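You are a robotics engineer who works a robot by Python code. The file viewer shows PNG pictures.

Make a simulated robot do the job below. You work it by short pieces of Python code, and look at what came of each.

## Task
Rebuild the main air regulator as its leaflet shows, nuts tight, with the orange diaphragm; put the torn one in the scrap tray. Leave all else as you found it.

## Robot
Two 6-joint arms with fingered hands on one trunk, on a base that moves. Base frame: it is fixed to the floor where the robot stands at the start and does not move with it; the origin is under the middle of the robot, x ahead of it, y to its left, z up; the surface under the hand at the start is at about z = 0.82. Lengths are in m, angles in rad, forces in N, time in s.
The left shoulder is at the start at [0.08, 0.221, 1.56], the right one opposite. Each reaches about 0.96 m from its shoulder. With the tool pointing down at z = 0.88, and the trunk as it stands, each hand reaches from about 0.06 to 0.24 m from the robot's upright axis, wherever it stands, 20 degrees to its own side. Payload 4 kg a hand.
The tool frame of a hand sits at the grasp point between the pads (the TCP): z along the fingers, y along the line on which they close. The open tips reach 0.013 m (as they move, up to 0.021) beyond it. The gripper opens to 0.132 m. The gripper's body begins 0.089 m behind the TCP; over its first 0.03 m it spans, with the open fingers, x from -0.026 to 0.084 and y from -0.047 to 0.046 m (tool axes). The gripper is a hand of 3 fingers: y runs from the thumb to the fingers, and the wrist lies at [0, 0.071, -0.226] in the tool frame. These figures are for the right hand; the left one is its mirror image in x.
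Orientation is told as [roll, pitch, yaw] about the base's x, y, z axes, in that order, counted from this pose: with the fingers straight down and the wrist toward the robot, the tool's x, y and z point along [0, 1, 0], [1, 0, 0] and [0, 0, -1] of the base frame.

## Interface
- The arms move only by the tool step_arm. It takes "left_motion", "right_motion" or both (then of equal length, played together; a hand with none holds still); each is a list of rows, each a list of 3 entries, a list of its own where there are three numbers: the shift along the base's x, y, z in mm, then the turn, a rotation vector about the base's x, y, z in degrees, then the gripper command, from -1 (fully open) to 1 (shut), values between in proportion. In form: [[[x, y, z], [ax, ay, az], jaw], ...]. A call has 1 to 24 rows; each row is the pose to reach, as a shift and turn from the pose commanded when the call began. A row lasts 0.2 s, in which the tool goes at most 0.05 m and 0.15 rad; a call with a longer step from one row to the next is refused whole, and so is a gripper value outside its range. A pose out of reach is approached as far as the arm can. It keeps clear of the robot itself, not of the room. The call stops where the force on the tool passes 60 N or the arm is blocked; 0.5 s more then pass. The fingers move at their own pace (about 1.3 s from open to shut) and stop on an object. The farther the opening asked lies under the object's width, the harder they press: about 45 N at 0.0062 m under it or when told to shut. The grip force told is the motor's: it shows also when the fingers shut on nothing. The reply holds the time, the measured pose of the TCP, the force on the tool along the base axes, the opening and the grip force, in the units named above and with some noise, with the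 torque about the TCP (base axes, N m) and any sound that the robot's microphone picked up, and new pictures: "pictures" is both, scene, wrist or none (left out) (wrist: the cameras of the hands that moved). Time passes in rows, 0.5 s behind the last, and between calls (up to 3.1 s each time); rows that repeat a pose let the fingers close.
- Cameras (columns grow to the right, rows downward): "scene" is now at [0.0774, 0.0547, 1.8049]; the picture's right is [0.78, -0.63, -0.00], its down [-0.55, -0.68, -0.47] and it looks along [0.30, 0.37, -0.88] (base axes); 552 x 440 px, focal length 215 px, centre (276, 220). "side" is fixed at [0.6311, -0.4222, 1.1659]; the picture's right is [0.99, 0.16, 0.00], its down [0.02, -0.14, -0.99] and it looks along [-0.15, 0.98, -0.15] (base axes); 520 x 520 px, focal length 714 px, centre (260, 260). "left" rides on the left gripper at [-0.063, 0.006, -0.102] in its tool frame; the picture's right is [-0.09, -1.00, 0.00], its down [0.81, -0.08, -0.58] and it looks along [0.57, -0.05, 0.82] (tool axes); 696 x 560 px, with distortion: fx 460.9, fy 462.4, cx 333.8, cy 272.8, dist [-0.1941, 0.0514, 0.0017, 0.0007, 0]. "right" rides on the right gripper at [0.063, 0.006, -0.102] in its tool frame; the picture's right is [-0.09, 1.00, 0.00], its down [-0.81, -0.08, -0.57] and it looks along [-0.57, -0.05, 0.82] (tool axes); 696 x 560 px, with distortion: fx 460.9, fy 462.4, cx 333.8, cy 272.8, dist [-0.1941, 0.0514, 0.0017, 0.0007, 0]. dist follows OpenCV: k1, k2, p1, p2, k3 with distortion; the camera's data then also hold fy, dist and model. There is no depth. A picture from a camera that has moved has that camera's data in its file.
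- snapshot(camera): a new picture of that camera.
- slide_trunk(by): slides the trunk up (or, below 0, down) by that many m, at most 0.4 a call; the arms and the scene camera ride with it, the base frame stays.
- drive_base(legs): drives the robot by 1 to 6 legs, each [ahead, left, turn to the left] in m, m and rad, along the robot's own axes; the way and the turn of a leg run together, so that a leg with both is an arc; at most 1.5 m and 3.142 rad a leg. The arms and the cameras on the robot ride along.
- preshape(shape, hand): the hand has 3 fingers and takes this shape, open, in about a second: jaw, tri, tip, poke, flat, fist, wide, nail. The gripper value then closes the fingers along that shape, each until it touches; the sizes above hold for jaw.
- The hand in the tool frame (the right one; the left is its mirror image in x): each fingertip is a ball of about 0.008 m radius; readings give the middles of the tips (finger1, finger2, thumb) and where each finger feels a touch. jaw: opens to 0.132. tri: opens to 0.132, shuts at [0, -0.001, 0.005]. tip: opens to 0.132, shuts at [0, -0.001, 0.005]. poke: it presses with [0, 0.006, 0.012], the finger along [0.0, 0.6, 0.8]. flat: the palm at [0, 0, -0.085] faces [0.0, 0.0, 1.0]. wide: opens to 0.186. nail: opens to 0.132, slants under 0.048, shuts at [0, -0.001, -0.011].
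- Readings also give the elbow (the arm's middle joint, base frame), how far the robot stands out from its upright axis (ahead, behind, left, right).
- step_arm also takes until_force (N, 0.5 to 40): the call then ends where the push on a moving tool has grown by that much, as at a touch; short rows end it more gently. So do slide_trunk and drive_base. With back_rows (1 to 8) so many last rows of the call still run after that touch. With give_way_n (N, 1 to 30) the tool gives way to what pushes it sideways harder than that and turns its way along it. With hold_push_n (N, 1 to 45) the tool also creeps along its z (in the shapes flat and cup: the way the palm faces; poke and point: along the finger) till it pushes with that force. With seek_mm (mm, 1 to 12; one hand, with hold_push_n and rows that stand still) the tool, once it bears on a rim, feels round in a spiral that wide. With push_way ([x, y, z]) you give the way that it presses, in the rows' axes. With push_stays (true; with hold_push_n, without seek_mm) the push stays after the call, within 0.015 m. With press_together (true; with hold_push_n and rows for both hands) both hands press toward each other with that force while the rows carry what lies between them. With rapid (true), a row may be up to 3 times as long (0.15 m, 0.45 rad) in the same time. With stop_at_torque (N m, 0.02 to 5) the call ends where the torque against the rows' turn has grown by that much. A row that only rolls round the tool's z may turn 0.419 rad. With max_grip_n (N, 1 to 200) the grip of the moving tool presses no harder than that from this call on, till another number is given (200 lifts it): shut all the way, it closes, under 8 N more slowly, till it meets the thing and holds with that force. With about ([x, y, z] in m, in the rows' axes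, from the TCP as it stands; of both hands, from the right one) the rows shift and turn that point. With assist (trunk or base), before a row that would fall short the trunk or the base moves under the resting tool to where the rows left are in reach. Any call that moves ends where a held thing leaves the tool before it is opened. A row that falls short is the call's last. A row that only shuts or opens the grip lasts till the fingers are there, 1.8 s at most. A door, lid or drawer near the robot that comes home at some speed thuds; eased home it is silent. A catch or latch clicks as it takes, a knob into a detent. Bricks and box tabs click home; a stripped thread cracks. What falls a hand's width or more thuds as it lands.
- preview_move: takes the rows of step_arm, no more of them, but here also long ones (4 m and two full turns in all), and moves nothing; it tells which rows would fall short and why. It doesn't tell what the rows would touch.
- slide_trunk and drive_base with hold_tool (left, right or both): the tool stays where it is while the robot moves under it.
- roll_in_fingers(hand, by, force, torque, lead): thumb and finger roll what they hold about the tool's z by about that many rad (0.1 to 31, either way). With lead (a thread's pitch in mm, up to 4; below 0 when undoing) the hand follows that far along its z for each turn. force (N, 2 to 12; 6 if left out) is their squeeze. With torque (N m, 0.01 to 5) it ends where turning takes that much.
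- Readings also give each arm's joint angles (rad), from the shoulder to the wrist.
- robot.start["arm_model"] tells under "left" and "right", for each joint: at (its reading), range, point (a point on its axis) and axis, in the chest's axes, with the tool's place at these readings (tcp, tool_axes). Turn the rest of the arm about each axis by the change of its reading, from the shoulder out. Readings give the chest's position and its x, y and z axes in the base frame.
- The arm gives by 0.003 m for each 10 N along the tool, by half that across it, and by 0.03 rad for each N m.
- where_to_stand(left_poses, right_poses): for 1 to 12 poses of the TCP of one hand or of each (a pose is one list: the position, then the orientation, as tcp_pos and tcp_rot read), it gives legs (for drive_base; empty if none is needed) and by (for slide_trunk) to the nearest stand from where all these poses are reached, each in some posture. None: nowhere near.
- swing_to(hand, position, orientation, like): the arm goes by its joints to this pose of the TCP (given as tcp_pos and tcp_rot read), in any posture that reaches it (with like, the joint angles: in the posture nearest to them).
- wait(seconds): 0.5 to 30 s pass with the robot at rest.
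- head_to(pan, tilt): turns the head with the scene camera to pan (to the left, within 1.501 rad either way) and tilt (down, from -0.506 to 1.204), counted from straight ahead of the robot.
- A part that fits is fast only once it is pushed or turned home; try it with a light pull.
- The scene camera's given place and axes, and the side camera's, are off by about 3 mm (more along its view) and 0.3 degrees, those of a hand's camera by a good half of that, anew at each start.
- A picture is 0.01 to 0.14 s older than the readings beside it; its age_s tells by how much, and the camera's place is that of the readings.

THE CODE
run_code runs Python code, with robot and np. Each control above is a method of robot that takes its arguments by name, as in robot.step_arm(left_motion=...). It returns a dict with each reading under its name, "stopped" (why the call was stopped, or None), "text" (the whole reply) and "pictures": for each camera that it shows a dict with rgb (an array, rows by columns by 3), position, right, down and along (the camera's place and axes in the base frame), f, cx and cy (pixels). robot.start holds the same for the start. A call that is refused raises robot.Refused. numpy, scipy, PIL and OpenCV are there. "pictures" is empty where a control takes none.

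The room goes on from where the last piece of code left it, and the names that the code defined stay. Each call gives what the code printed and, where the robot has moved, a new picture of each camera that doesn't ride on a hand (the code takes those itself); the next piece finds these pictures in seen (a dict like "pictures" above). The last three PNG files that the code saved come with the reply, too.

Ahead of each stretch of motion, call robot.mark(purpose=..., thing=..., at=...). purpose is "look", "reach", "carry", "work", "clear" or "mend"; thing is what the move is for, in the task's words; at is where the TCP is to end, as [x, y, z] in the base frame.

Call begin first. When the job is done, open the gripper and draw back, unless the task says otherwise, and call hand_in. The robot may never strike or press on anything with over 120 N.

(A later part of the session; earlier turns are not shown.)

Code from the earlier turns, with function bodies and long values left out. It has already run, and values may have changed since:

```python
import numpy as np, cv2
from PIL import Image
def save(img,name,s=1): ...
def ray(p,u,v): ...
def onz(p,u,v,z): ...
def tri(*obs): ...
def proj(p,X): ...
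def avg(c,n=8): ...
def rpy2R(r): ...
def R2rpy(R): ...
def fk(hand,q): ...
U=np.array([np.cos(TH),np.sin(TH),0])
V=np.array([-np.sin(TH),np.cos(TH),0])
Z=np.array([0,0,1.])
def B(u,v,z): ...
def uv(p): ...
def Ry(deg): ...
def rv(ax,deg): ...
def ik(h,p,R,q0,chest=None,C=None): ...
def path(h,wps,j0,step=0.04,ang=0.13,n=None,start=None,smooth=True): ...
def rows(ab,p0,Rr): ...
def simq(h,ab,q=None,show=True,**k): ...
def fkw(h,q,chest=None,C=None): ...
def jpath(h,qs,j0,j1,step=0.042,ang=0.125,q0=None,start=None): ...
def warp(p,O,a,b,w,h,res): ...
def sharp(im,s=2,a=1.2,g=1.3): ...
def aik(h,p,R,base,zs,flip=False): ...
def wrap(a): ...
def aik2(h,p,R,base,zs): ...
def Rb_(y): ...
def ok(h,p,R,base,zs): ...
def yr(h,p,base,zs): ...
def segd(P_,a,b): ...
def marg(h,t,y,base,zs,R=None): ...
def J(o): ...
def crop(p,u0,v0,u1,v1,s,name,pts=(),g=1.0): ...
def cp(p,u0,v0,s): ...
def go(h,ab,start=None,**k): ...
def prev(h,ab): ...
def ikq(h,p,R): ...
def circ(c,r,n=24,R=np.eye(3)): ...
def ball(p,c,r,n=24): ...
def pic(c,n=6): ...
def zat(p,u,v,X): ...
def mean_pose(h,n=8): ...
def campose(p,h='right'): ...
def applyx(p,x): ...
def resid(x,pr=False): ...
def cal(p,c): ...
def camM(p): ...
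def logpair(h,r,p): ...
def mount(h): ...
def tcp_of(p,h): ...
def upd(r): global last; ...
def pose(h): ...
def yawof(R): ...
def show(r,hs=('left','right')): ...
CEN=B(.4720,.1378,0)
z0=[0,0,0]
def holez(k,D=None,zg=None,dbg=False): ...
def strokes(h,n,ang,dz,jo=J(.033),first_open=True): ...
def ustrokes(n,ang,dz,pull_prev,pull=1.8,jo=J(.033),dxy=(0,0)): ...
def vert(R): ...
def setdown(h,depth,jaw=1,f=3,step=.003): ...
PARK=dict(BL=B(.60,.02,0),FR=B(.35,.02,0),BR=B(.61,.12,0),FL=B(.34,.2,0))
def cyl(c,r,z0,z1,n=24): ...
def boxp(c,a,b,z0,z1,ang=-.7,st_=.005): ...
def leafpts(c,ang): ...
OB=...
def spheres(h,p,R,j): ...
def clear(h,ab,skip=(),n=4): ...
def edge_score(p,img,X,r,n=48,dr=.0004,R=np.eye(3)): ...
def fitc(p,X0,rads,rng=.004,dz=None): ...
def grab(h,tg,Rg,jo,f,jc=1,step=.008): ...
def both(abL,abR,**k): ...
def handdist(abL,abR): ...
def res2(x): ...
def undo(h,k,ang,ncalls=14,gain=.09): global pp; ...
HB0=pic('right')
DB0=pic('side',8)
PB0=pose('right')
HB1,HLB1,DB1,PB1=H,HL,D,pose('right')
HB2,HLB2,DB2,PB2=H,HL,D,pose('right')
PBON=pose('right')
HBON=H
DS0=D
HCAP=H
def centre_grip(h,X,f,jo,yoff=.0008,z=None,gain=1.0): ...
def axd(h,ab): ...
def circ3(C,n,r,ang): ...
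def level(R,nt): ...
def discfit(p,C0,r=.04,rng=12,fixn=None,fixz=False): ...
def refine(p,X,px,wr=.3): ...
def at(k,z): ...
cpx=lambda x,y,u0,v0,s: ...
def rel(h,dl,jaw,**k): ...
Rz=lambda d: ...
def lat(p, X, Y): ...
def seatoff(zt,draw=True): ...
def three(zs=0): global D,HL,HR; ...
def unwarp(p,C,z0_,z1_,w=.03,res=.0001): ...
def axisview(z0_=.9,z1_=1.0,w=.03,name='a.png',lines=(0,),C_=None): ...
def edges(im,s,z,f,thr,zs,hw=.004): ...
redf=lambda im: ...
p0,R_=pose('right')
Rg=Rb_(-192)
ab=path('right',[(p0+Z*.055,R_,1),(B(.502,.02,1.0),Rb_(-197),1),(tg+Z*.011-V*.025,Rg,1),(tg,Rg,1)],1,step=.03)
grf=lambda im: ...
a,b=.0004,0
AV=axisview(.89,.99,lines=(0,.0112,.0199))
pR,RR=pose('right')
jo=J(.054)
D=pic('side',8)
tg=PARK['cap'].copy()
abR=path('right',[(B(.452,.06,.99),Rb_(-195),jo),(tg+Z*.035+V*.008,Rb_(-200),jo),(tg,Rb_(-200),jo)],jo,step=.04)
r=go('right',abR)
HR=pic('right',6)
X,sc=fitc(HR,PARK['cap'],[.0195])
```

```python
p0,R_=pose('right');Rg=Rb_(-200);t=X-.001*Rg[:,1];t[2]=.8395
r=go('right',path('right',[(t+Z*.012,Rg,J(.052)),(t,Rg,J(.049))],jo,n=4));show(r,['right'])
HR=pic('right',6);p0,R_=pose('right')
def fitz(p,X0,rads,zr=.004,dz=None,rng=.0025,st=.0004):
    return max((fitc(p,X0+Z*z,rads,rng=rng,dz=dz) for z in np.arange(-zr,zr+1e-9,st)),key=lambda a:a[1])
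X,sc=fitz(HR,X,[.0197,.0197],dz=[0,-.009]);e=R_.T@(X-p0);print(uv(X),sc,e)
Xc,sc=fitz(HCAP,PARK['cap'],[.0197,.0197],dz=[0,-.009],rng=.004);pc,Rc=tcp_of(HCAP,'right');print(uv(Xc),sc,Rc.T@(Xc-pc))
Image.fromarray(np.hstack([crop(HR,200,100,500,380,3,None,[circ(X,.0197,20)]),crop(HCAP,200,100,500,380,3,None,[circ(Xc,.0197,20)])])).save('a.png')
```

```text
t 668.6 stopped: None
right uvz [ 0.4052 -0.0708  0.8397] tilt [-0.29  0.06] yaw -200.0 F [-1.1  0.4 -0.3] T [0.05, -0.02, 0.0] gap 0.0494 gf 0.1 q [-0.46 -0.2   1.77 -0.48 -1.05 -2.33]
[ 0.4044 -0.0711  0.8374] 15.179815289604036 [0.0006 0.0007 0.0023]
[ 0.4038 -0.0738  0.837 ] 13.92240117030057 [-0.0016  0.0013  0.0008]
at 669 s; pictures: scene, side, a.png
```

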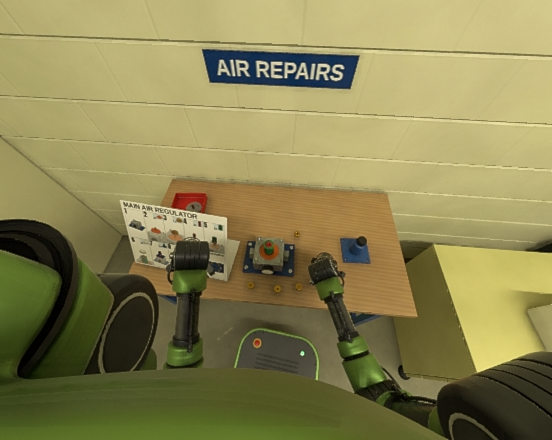

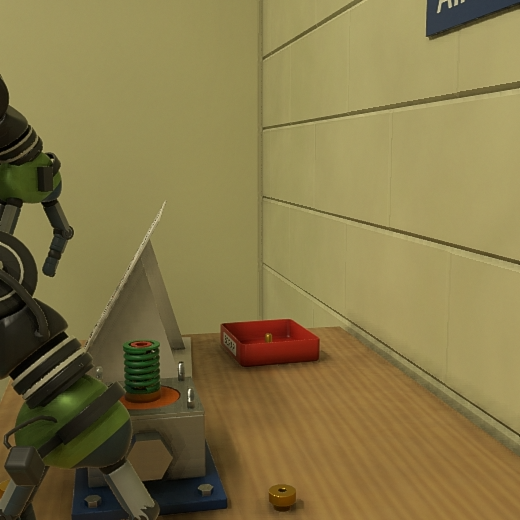

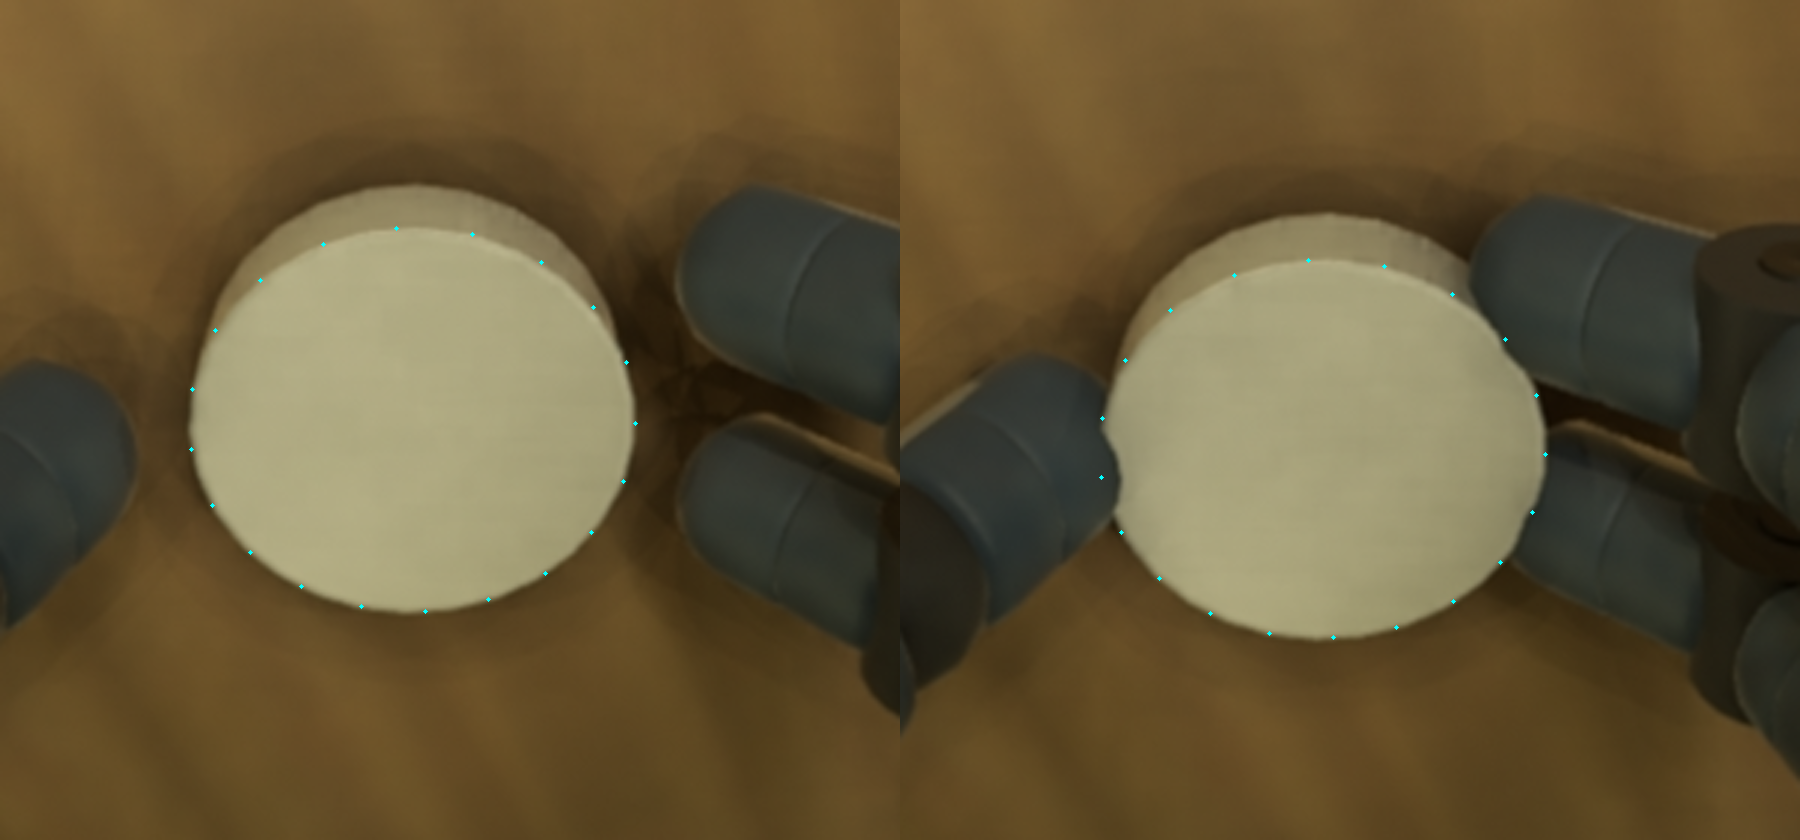

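```python
d=R_@np.array([.0007,-.0002,0]);d[2]=-.002
dp=(d*1000).round(2).tolist()
r=upd(robot.step_arm(right_motion=[[dp,z0,J(.049)],[dp,z0,J(.049)],[dp,z0,1]],max_grip_n=9));show(r,['right']);print(r['right_fingertips'])
HR=pic('right',6);p0,R_=pose('right')
X,sc=fitz(HR,X,[.0197,.0197],dz=[0,-.009]);ec=R_.T@(X-p0);print(uv(X),sc,ec)
crop(HR,200,100,500,380,3,'a.png',[circ(X,.0197,20),circ(X-Z*.009,.0197,20)]);
```

```text
t 670.2 stopped: None
right uvz [ 0.4042 -0.0742  0.8369] tilt [-0.28  0.01] yaw -200.0 F [-0.5  0.7  0.1] T [0.01, -0.01, -0.03] gap 0.0331 gf 9.6 q [-0.45 -0.2   1.77 -0.48 -1.04 -2.33]
   left_mean force : [0.01, -0.21, 0.16]
   right_mean force : [-0.07, -0.07, 0.1]
   right_touch : [[0.0097, 0.0172, 0.005], [-0.0097, 0.0182, 0.0055], [0.0013, -0.0194, 0.0042]]
[[0.0116, 0.0231, 0.0042], [-0.0126, 0.0235, 0.0048], [0.0003, -0.0245, 0.0038]]
[ 0.4036 -0.0737  0.837 ] 14.411026975996805 [-0.0002  0.0007 -0.0001]
at 670 s; pictures: scene, side, a.png
```

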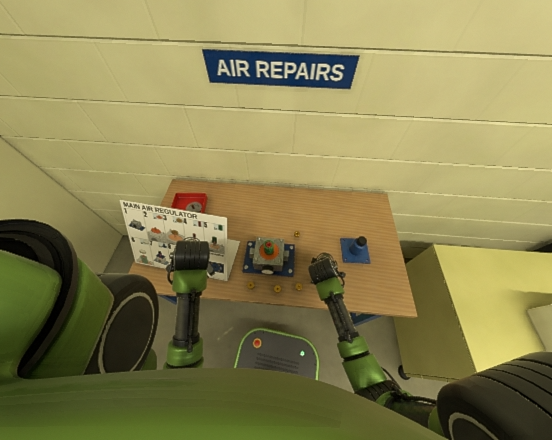

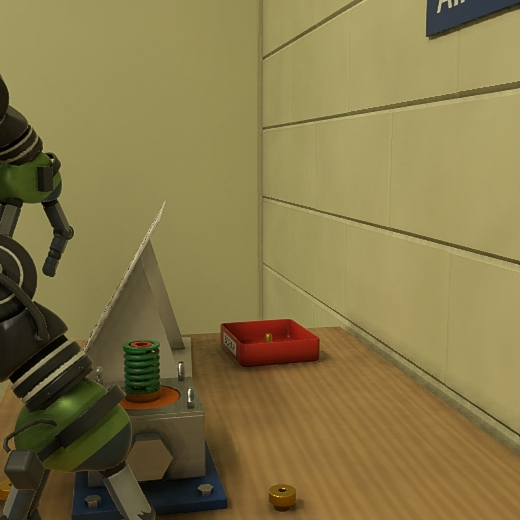

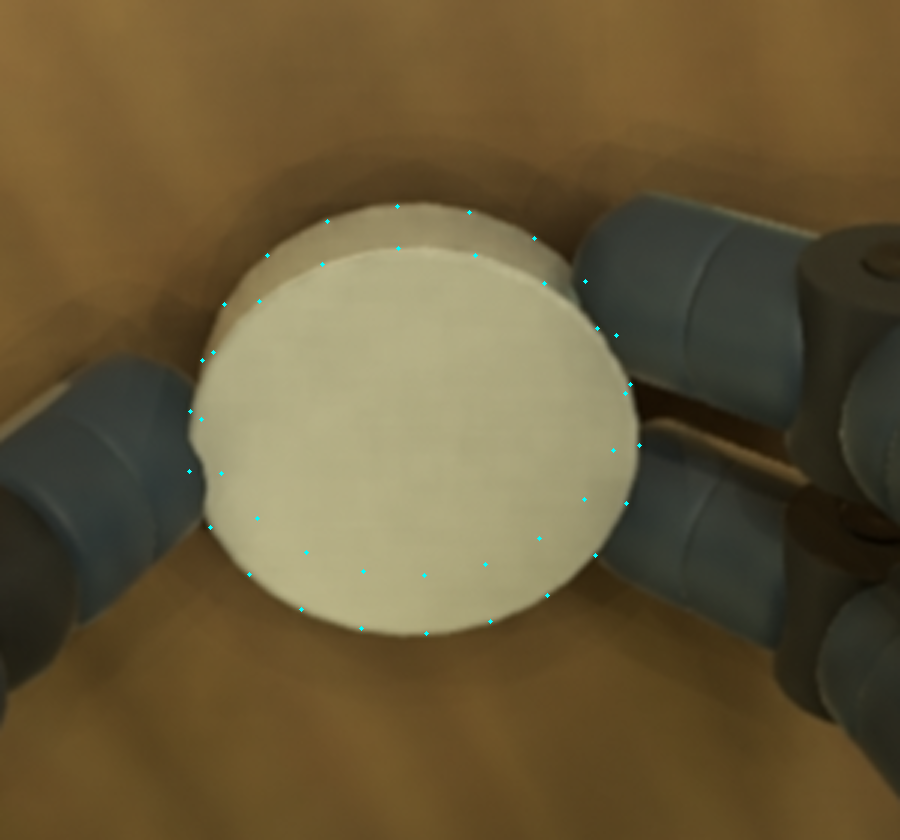

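```python
p0,R_=pose('right');Rg=Rb_(-192);OB.pop('cap')
tg=B(.4715,.1374,0)-Rg@ec;tg[2]=.985
ab=path('right',[(p0+Z*.05,R_,1),(B(.436,.02,.98),Rb_(-197),1),(tg+Z*.012-V*.025,Rg,1),(tg,Rg,1)],1,step=.032)
print(len(ab),clear('right',ab,skip=('new',)));assert prev('right',ab)
for p,R,j in ab: print(uv(p),end=' ')
robot.mark(purpose='carry',thing='white cap',at=B(.472,.138,.973).tolist())
r=go('right',ab);show(r,['right'])
HR=pic('right',6);HL=pic('left',6);D=pic('side',8)
AV=axisview(.93,1.0,lines=(0,.006,.0112,.0197))
p0,R_=pose('right');X,sc=fitz(HR,p0+R_@ec,[.0197,.0197],dz=[0,-.009]);print('cap-disc',(uv(X-AV['right'][4])*1000).round(2),R_.T@(X-p0))
```

```text
12 [(0.008, 'stack', 'tip', 11), (0.043, 'nFR', 'k2', 0), (0.054, 'studs', 'tip', 7), (0.067, 'body', 'tip', 11)]
12 every row is in reach
[ 0.4042 -0.0742  0.8523] [ 0.4042 -0.0742  0.8807] [ 0.4055 -0.0701  0.9051] [ 0.4104 -0.0546  0.929 ] [ 0.4179 -0.0314  0.9508] [ 0.4268 -0.0052  0.9684] [0.4359 0.0196 0.9799] [0.4455 0.0444 0.9871] [0.4564 0.0718 0.993 ] [0.4671 0.0989 0.9965] [0.4736 0.124  0.9932] [0.4722 0.1371 0.985 ] t 673.7 stopped: None
right uvz [0.4742 0.1386 0.9868] tilt [-0.12 -0.17] yaw -192.3 F [-0.9  0.8  0.7] T [0.02, -0.01, -0.01] gap 0.0321 gf 9.1 q [-0.83  0.25  1.69 -0.54 -1.48 -2.3 ]
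   right_touch : [[0.009, 0.018, 0.0049], [-0.0097, 0.0182, 0.0045], [0.001, -0.0189, 0.0037]]
side [0.4715 0.1375 0.904 ] lat dir [-0.9985  0.0555  0.    ]
left [0.4731 0.1364 0.904 ] lat dir [ 0.8285  0.56   -0.    ]
right [0.4715 0.1372 0.9036] lat dir [-0.9623  0.272   0.    ]
cap-disc [ 1.96  1.68 82.87] [-0.0001  0.0008  0.0003]
at 674 s; pictures: scene, side, a.png
```

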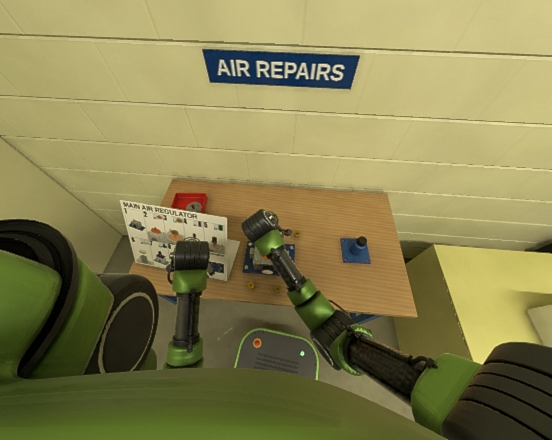

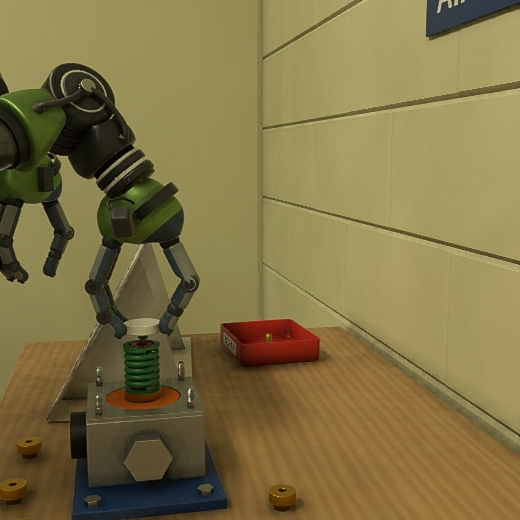

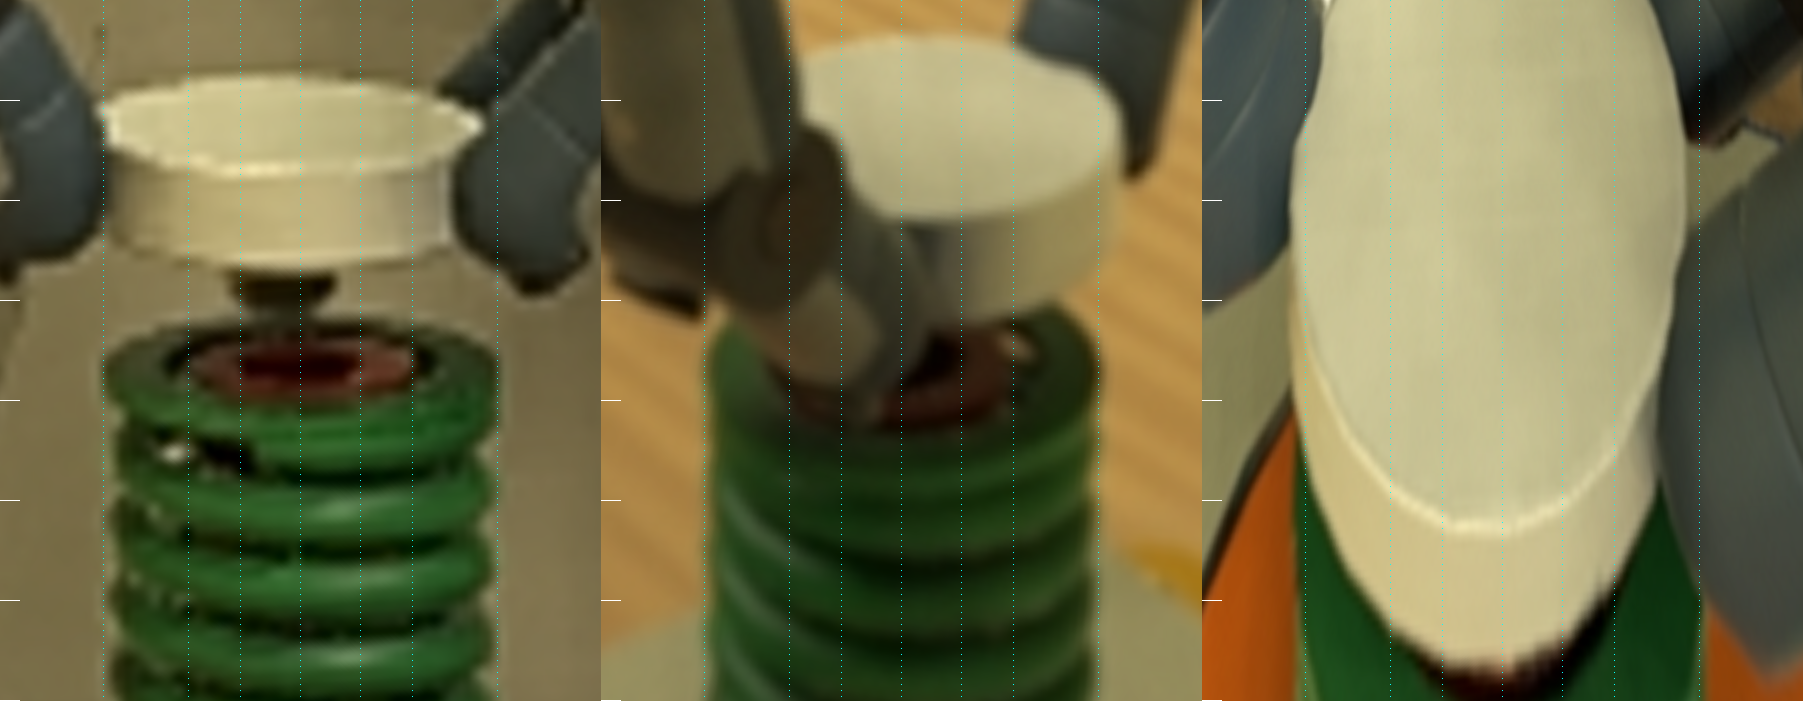

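```python
a,b=-.0018,-.0017
r=rel('right',[(a,b,-.001),(a,b,-.003),(a,b,-.005),(a,b,-.007),(a,b,-.009),(a,b,-.0115),(a,b,-.0135),(a,b,-.0155)],1,until_force=2.5);show(r,['right'])
HR=pic('right',6);HL=pic('left',6);D=pic('side',8)
AV=axisview(.93,1.0,lines=(0,.006,.0112,.0197))
p0,R_=pose('right');X,sc=fitz(HR,p0+R_@ec,[.0197,.0197],dz=[0,-.009]);print('cap-disc',(uv(X-AV['right'][4])*1000).round(2),R_.T@(X-p0))
```

```text
t 676.1 stopped: stopped in row 8 (right hand): the force on the tool changed by as much as was asked; the commanded pose now lies on the row's line, as far along as the tool got
right uvz [0.473  0.136  0.9736] tilt [-0.11 -0.12] yaw -192.2 F [-0.6 -0.3  0.7] T [0.04, 0.0, 0.02] gap 0.0321 gf 8.0 q [-0.83  0.24  1.67 -0.54 -1.46 -2.28]
   right_touch : [[0.0088, 0.018, 0.0052], [-0.0102, 0.0183, 0.0052], [0.0013, -0.0191, 0.0042]]
   stopped in row 8 (right hand) : the force on the tool changed by as much as was asked; the commanded pose now lies on the row's line, as far along as the tool got
side [0.4715 0.1375 0.904 ] lat dir [-0.9985  0.0556  0.    ]
left [0.473  0.1365 0.904 ] lat dir [ 0.8284  0.5602 -0.    ]
right [0.4725 0.1374 0.9043] lat dir [-0.9568  0.2908  0.    ]
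cap-disc [-0.23 -1.03 69.08] [-0.0002  0.0008  0.0003]
at 676 s; pictures: scene, side, a.png
```

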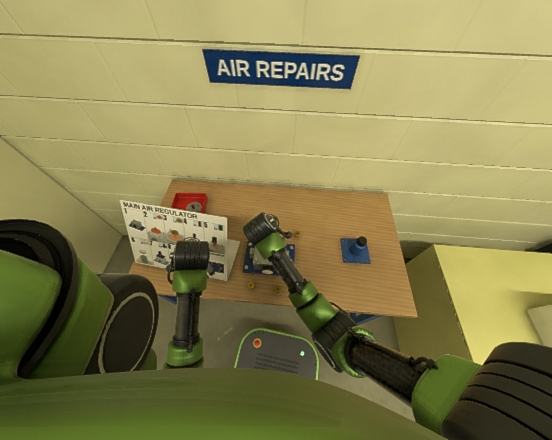

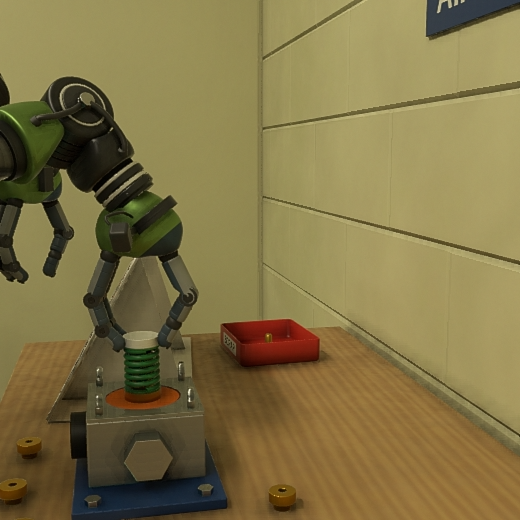

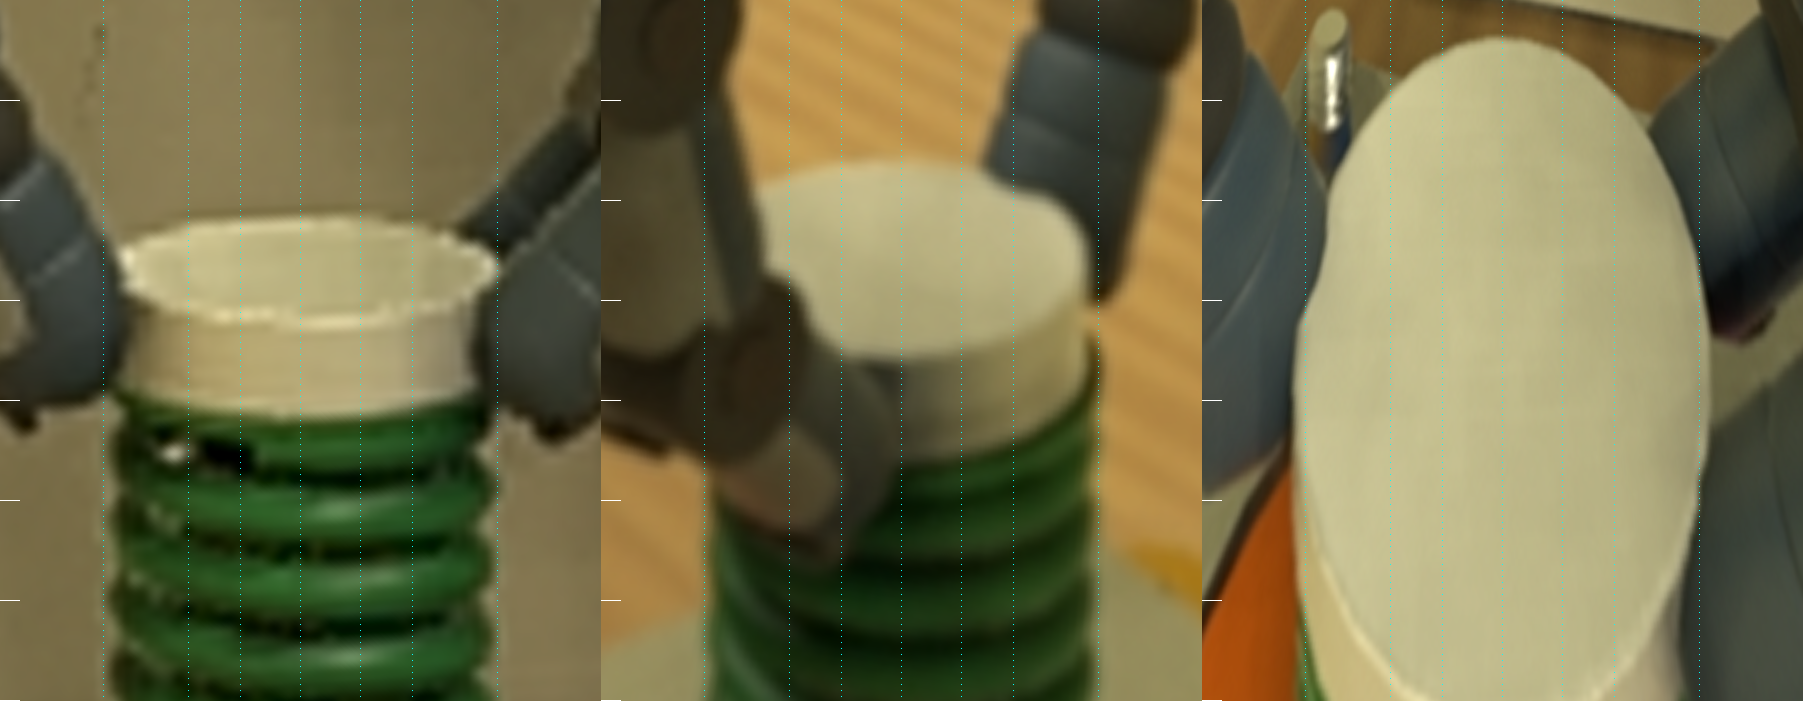

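```python
OB['stack']=cyl(CEN,.02,.904,.9735)
o=np.array([uv(x) for x in OB['bon']]);print(o.min(0),o.max(0))
for nm,P in (('PBON',PBON),('PB0',PB0),('PB1',PB1),('PB2',PB2)): print(nm,uv(P[0]),round(yawof(P[1]),1),np.degrees([P[1][:,2]@U,P[1][:,2]@V]).round(2))
f=lambda p:np.clip(p['rgb'],0,255).astype(np.uint8)
Image.fromarray(np.vstack([np.hstack([f(HBON),f(HB0)]),np.hstack([f(HB1),f(HB2)])])).save('a.png')
Image.fromarray(np.hstack([crop(p,50,170,250,450,3,None) for p in (DB0,DB1,DB2)])).save('b.png')
Image.fromarray(np.hstack([f(HLB1),f(HLB2)])).save('c.png')
```

```text
[ 0.4788 -0.3099  0.82  ] [ 0.6002 -0.1884  0.93  ]
PBON [ 0.5395 -0.2492  0.8834] -211.9 [-0.15  0.22]
PB0 [0.4736 0.1371 0.9682] -211.9 [-0.14  0.24]
PB1 [0.4721 0.1366 0.993 ] -211.9 [-0.04 -0.03]
PB2 [0.4721 0.1371 1.0677] -211.8 [-0.08  0.05]
at 676 s; pictures: a.png, b.png, c.png
```

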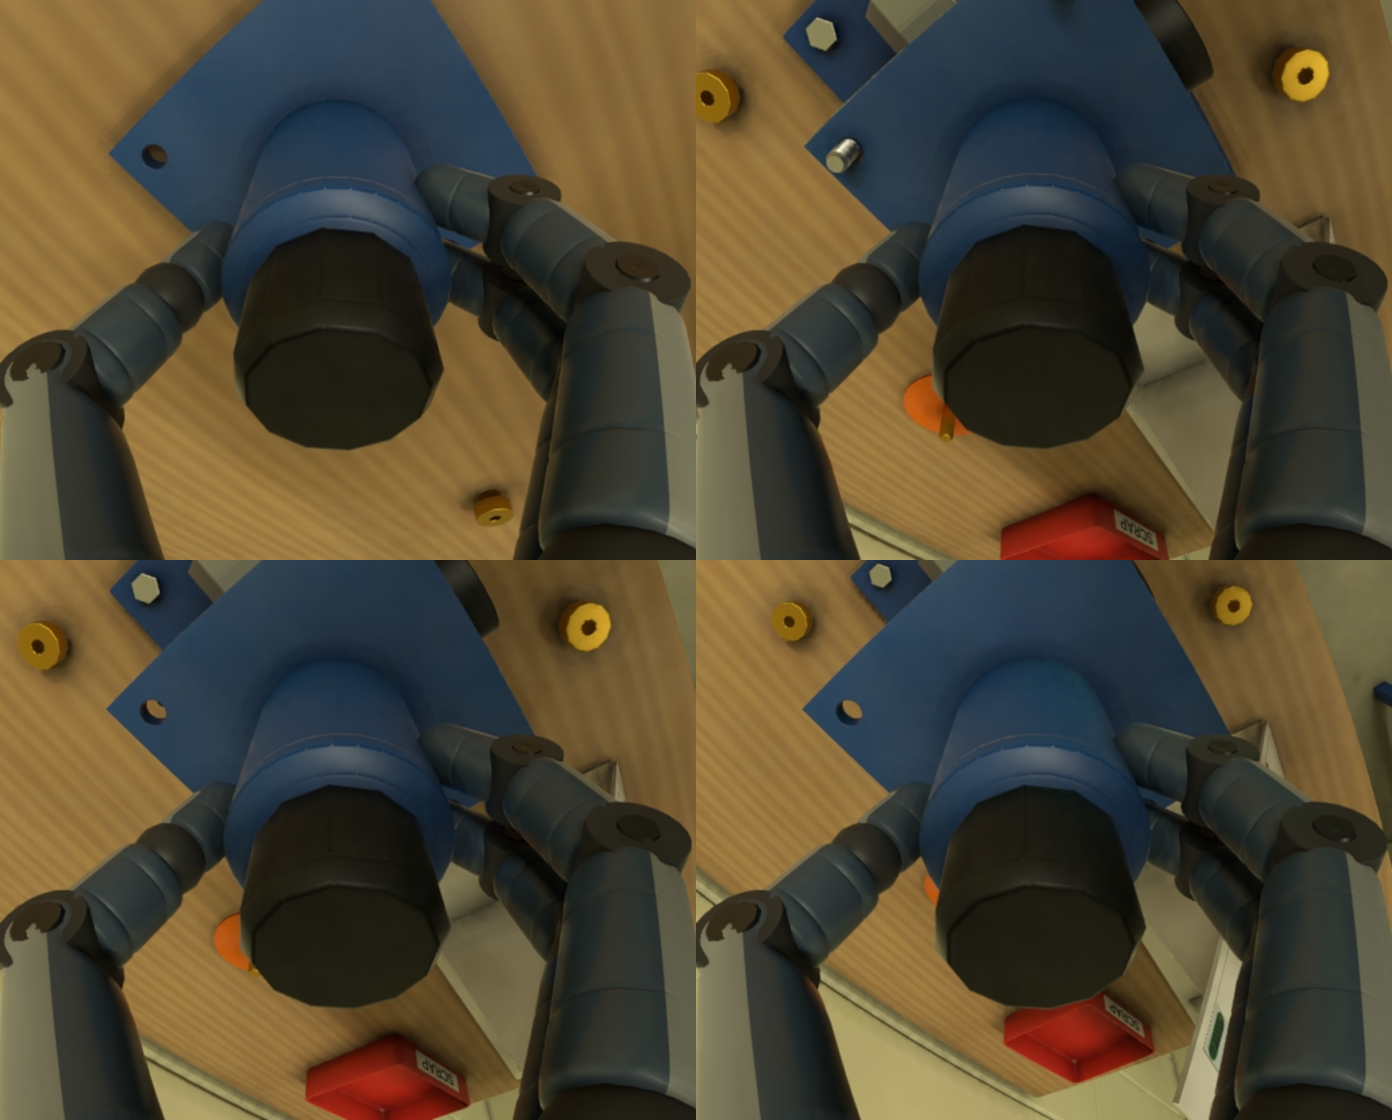

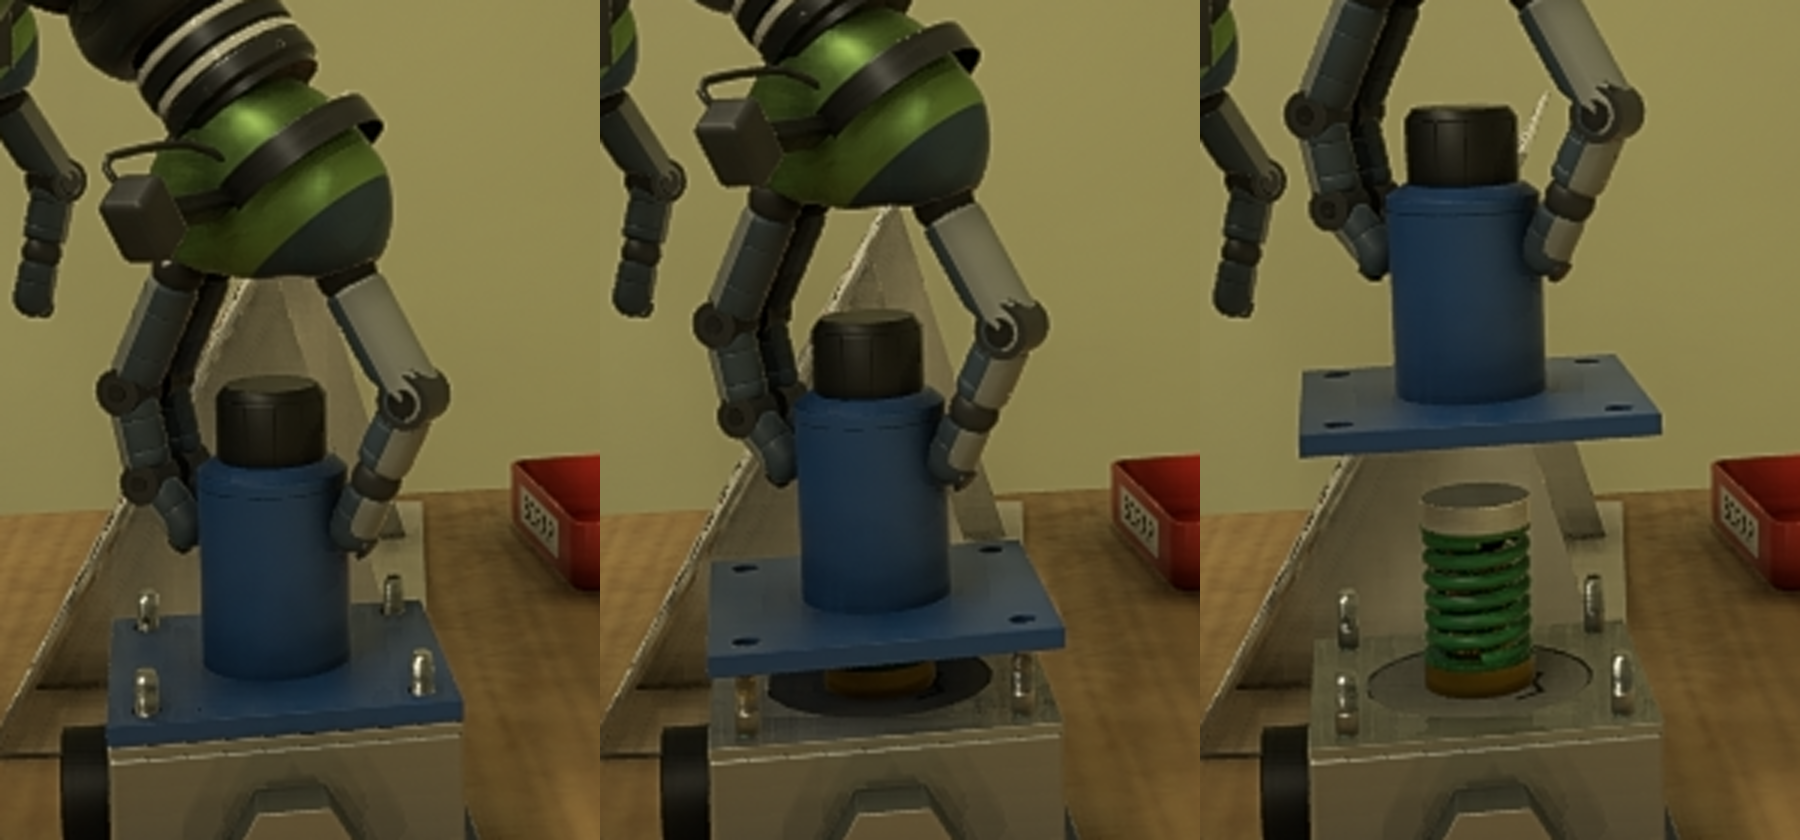

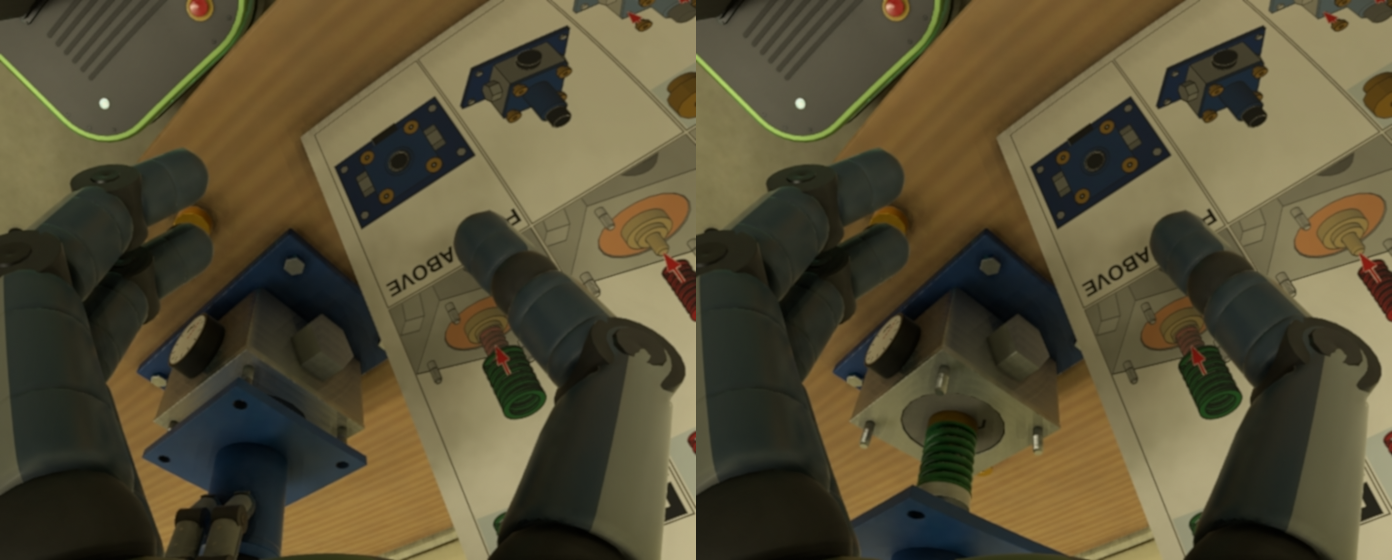

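```python
pR,RR=pose('right');jo=J(.054);j2=J(.08)
robot.mark(purpose='clear',thing='white cap',at=(pR+Z*.03).tolist())
r=go('right',[(pR,RR,jo),(pR+Z*.012,RR,jo),(pR+Z*.03,RR,jo)]);show(r,['right'])
assert not r.get('right_touch') or all(t is None for t in r['right_touch'])
D=pic('side',8);DCe=D;HL=pic('left',6)
Rg=Rb_(-212);tg=PBON[0].copy();tg[2]=.89
abR=path('right',[(B(.495,.0,1.0),Rb_(-200),J(.07)),(tg+Z*.07+V*.012,Rg,j2),(tg+Z*.035,Rg,j2),(tg,Rg,j2)],jo,step=.042)
print(len(abR),clear('right',abR,skip=('new',)));assert prev('right',abR)
for p,R,j in abR: print(uv(p),end=' ')
Image.fromarray(np.hstack([crop(D,95,310,195,420,7,None),crop(DS0,95,310,195,420,7,None)])).save('b.png')
```

```text
t 678.1 stopped: None
right uvz [0.4737 0.1355 1.003 ] tilt [-0.05 -0.15] yaw -192.2 F [-0.6  0.2  0. ] T [-0.02, -0.04, -0.04] gap 0.0531 gf 0.1 q [-0.83  0.26  1.73 -0.54 -1.52 -2.33]
13 [(0.013, 'bon', 'tip', 12), (0.019, 'stack', 'tip', 0), (0.065, 'studs', 'tip', 1), (0.084, 'body', 'tip', 2)]
13 every row is in reach
[0.4765 0.1167 1.003 ] [0.4822 0.0792 1.0024] [0.4881 0.0419 1.0014] [0.4942 0.0047 1.0002] [ 0.5013 -0.0343  0.9984] [ 0.5099 -0.0768  0.9955] [ 0.5189 -0.1201  0.9912] [ 0.5273 -0.1611  0.9852] [ 0.5342 -0.1972  0.9772] [ 0.5386 -0.2253  0.9672] [ 0.5396 -0.2439  0.9488] [ 0.5395 -0.2492  0.9091] [ 0.5395 -0.2492  0.89  ]
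at 678 s; pictures: scene, side, b.png
```

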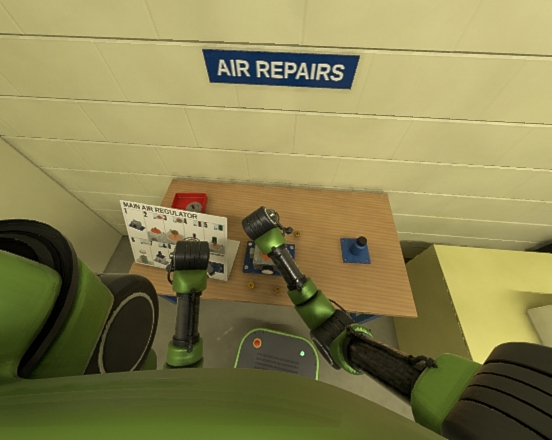

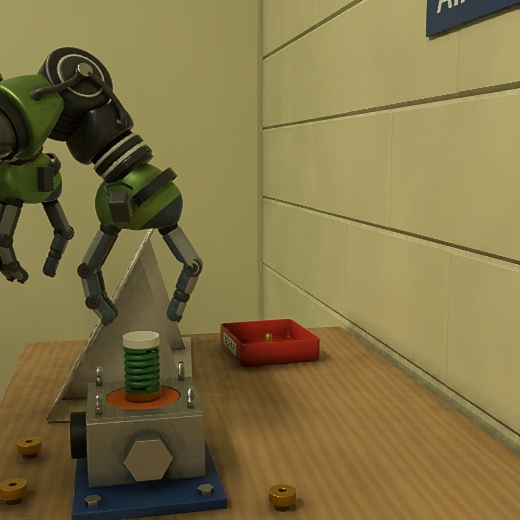

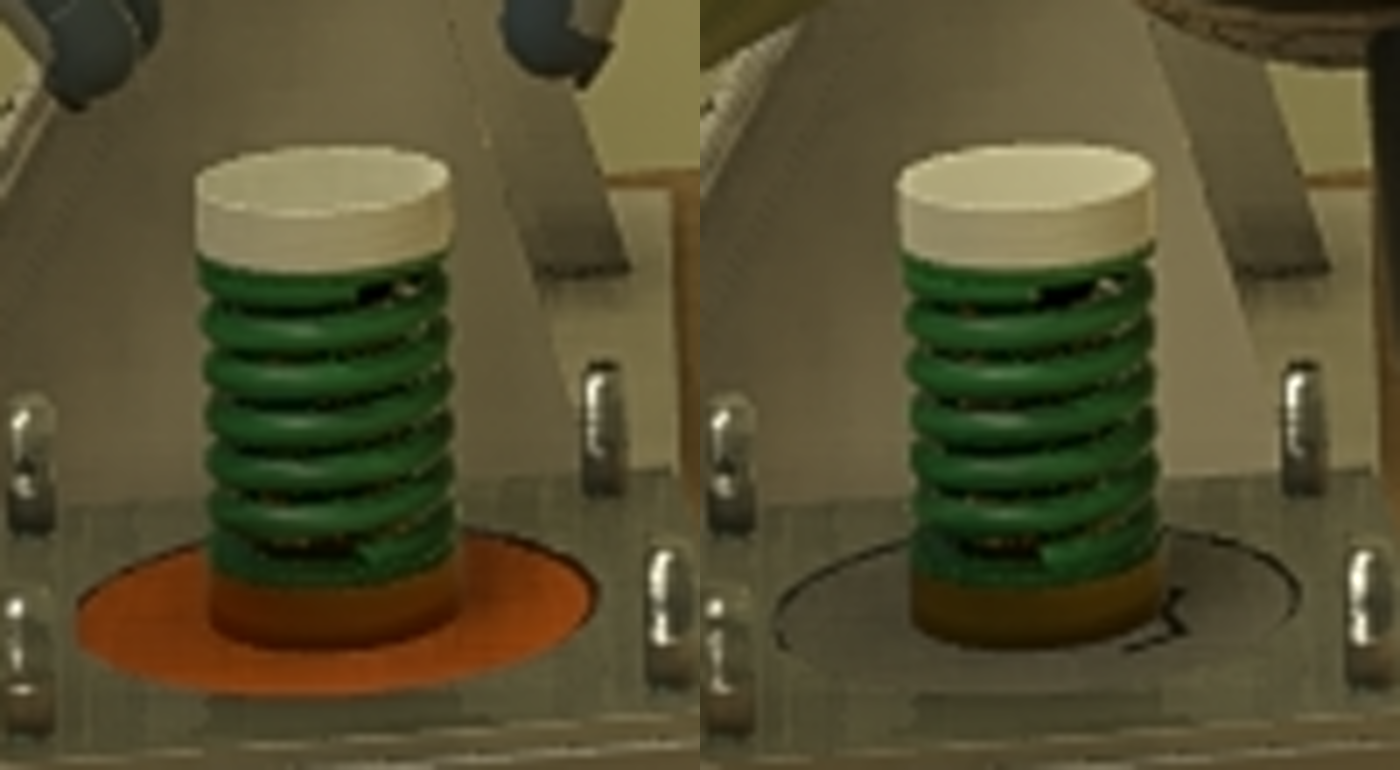

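```python
robot.mark(purpose='reach',thing='bonnet',at=PBON[0].tolist())
r=go('right',abR);show(r,['right'])
HR=pic('right',6);p0,R_=pose('right')
def bonfit(p,guess=None):
    # tower circles + visible hole
    pass
f=lambda p:np.clip(p['rgb'],0,255).astype(np.uint8)
Image.fromarray(np.hstack([f(HR),f(HBON)])).save('a.png')
```

```text
t 681.9 stopped: None
right uvz [ 0.5377 -0.2487  0.8923] tilt [ 0.04 -0.1 ] yaw -211.9 F [-0.8 -0.4 -0.3] T [-0.01, 0.01, -0.02] gap 0.0793 gf 0.1 q [ 0.02  0.13  1.57 -0.3  -1.06 -2.67]
at 682 s; pictures: scene, side, a.png
```

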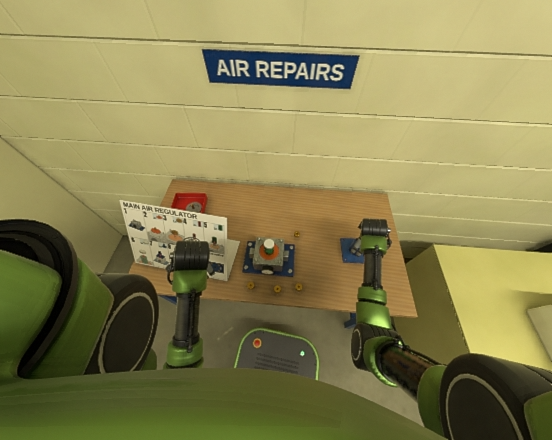

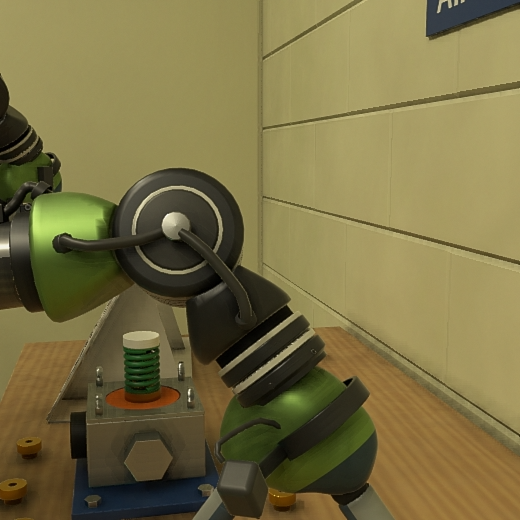

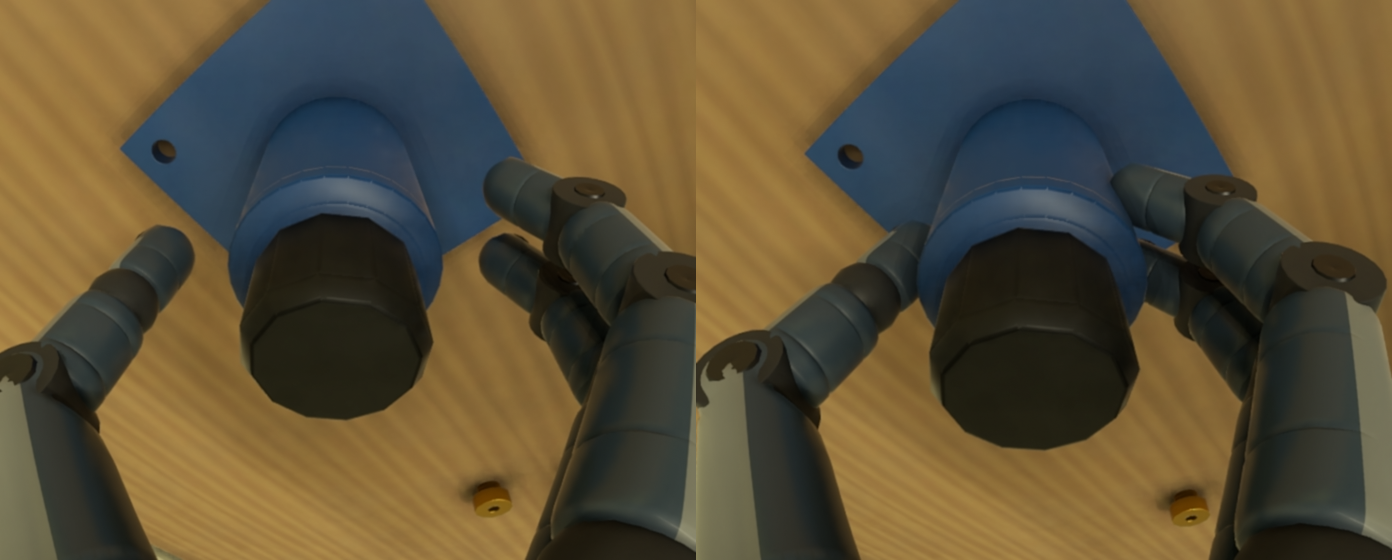

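```python
zp=.8268
P3=[onz(HBON,154,156,zp),onz(HBON,109,153,zp),onz(HBON,335,99,zp),onz(HBON,339,388,.93)]
q,x,fres=refine(HR,P3,[(164,151),(121,148),(336,98),(337,359)],wr=1.)
print(uv(x[:3]),x[3:],fres.round(1))
pb,Rb0=tcp_of(HBON,'right');ptrue=p0+x[:3]*1e-3
d=pb-ptrue;print(uv(d)*1000,R_.T@d*1000)
if np.abs(d[:2]).max()<.005 and -.012<d[2]<-.003:
    dp=(d*1000).round(2).tolist()
    r=upd(robot.step_arm(right_motion=[[(d*500).round(2).tolist(),z0,J(.072)],[dp,z0,J(.066)],[dp,z0,J(.064)],[dp,z0,1]],max_grip_n=35));show(r,['right'])
    HR=pic('right',6);HBg=HR;PBg=pose('right');Image.fromarray(np.hstack([f(HR),f(HBON)])).save('a.png')
```

```text
[ 0.6255 -1.4963 -0.1692] [ 0.0542 -0.3568  0.1802] [-0.4  0.6 -0.4  0.5  0.  -0.3  0.4 -0.4]
[ 0.9736  1.2707 -8.7868] [-1.6036 -0.1408  8.7855]
t 684.4 stopped: None
right uvz [ 0.5395 -0.2467  0.8818] tilt [-0.14  0.01] yaw -212.0 F [ 0.2 -0.9 -0.3] T [0.02, 0.15, -0.06] gap 0.0454 gf 35.5 q [ 0.02  0.13  1.54 -0.31 -1.04 -2.66]
   left_mean force : [0.04, -0.11, -0.09]
   right_mean force : [0.6, -0.07, 0.09]
   right_touch : [[0.009, 0.026, 0.0048], [-0.0109, 0.0249, 0.0054], [-0.0004, -0.0263, 0.0034]]
at 684 s; pictures: scene, side, a.png
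```

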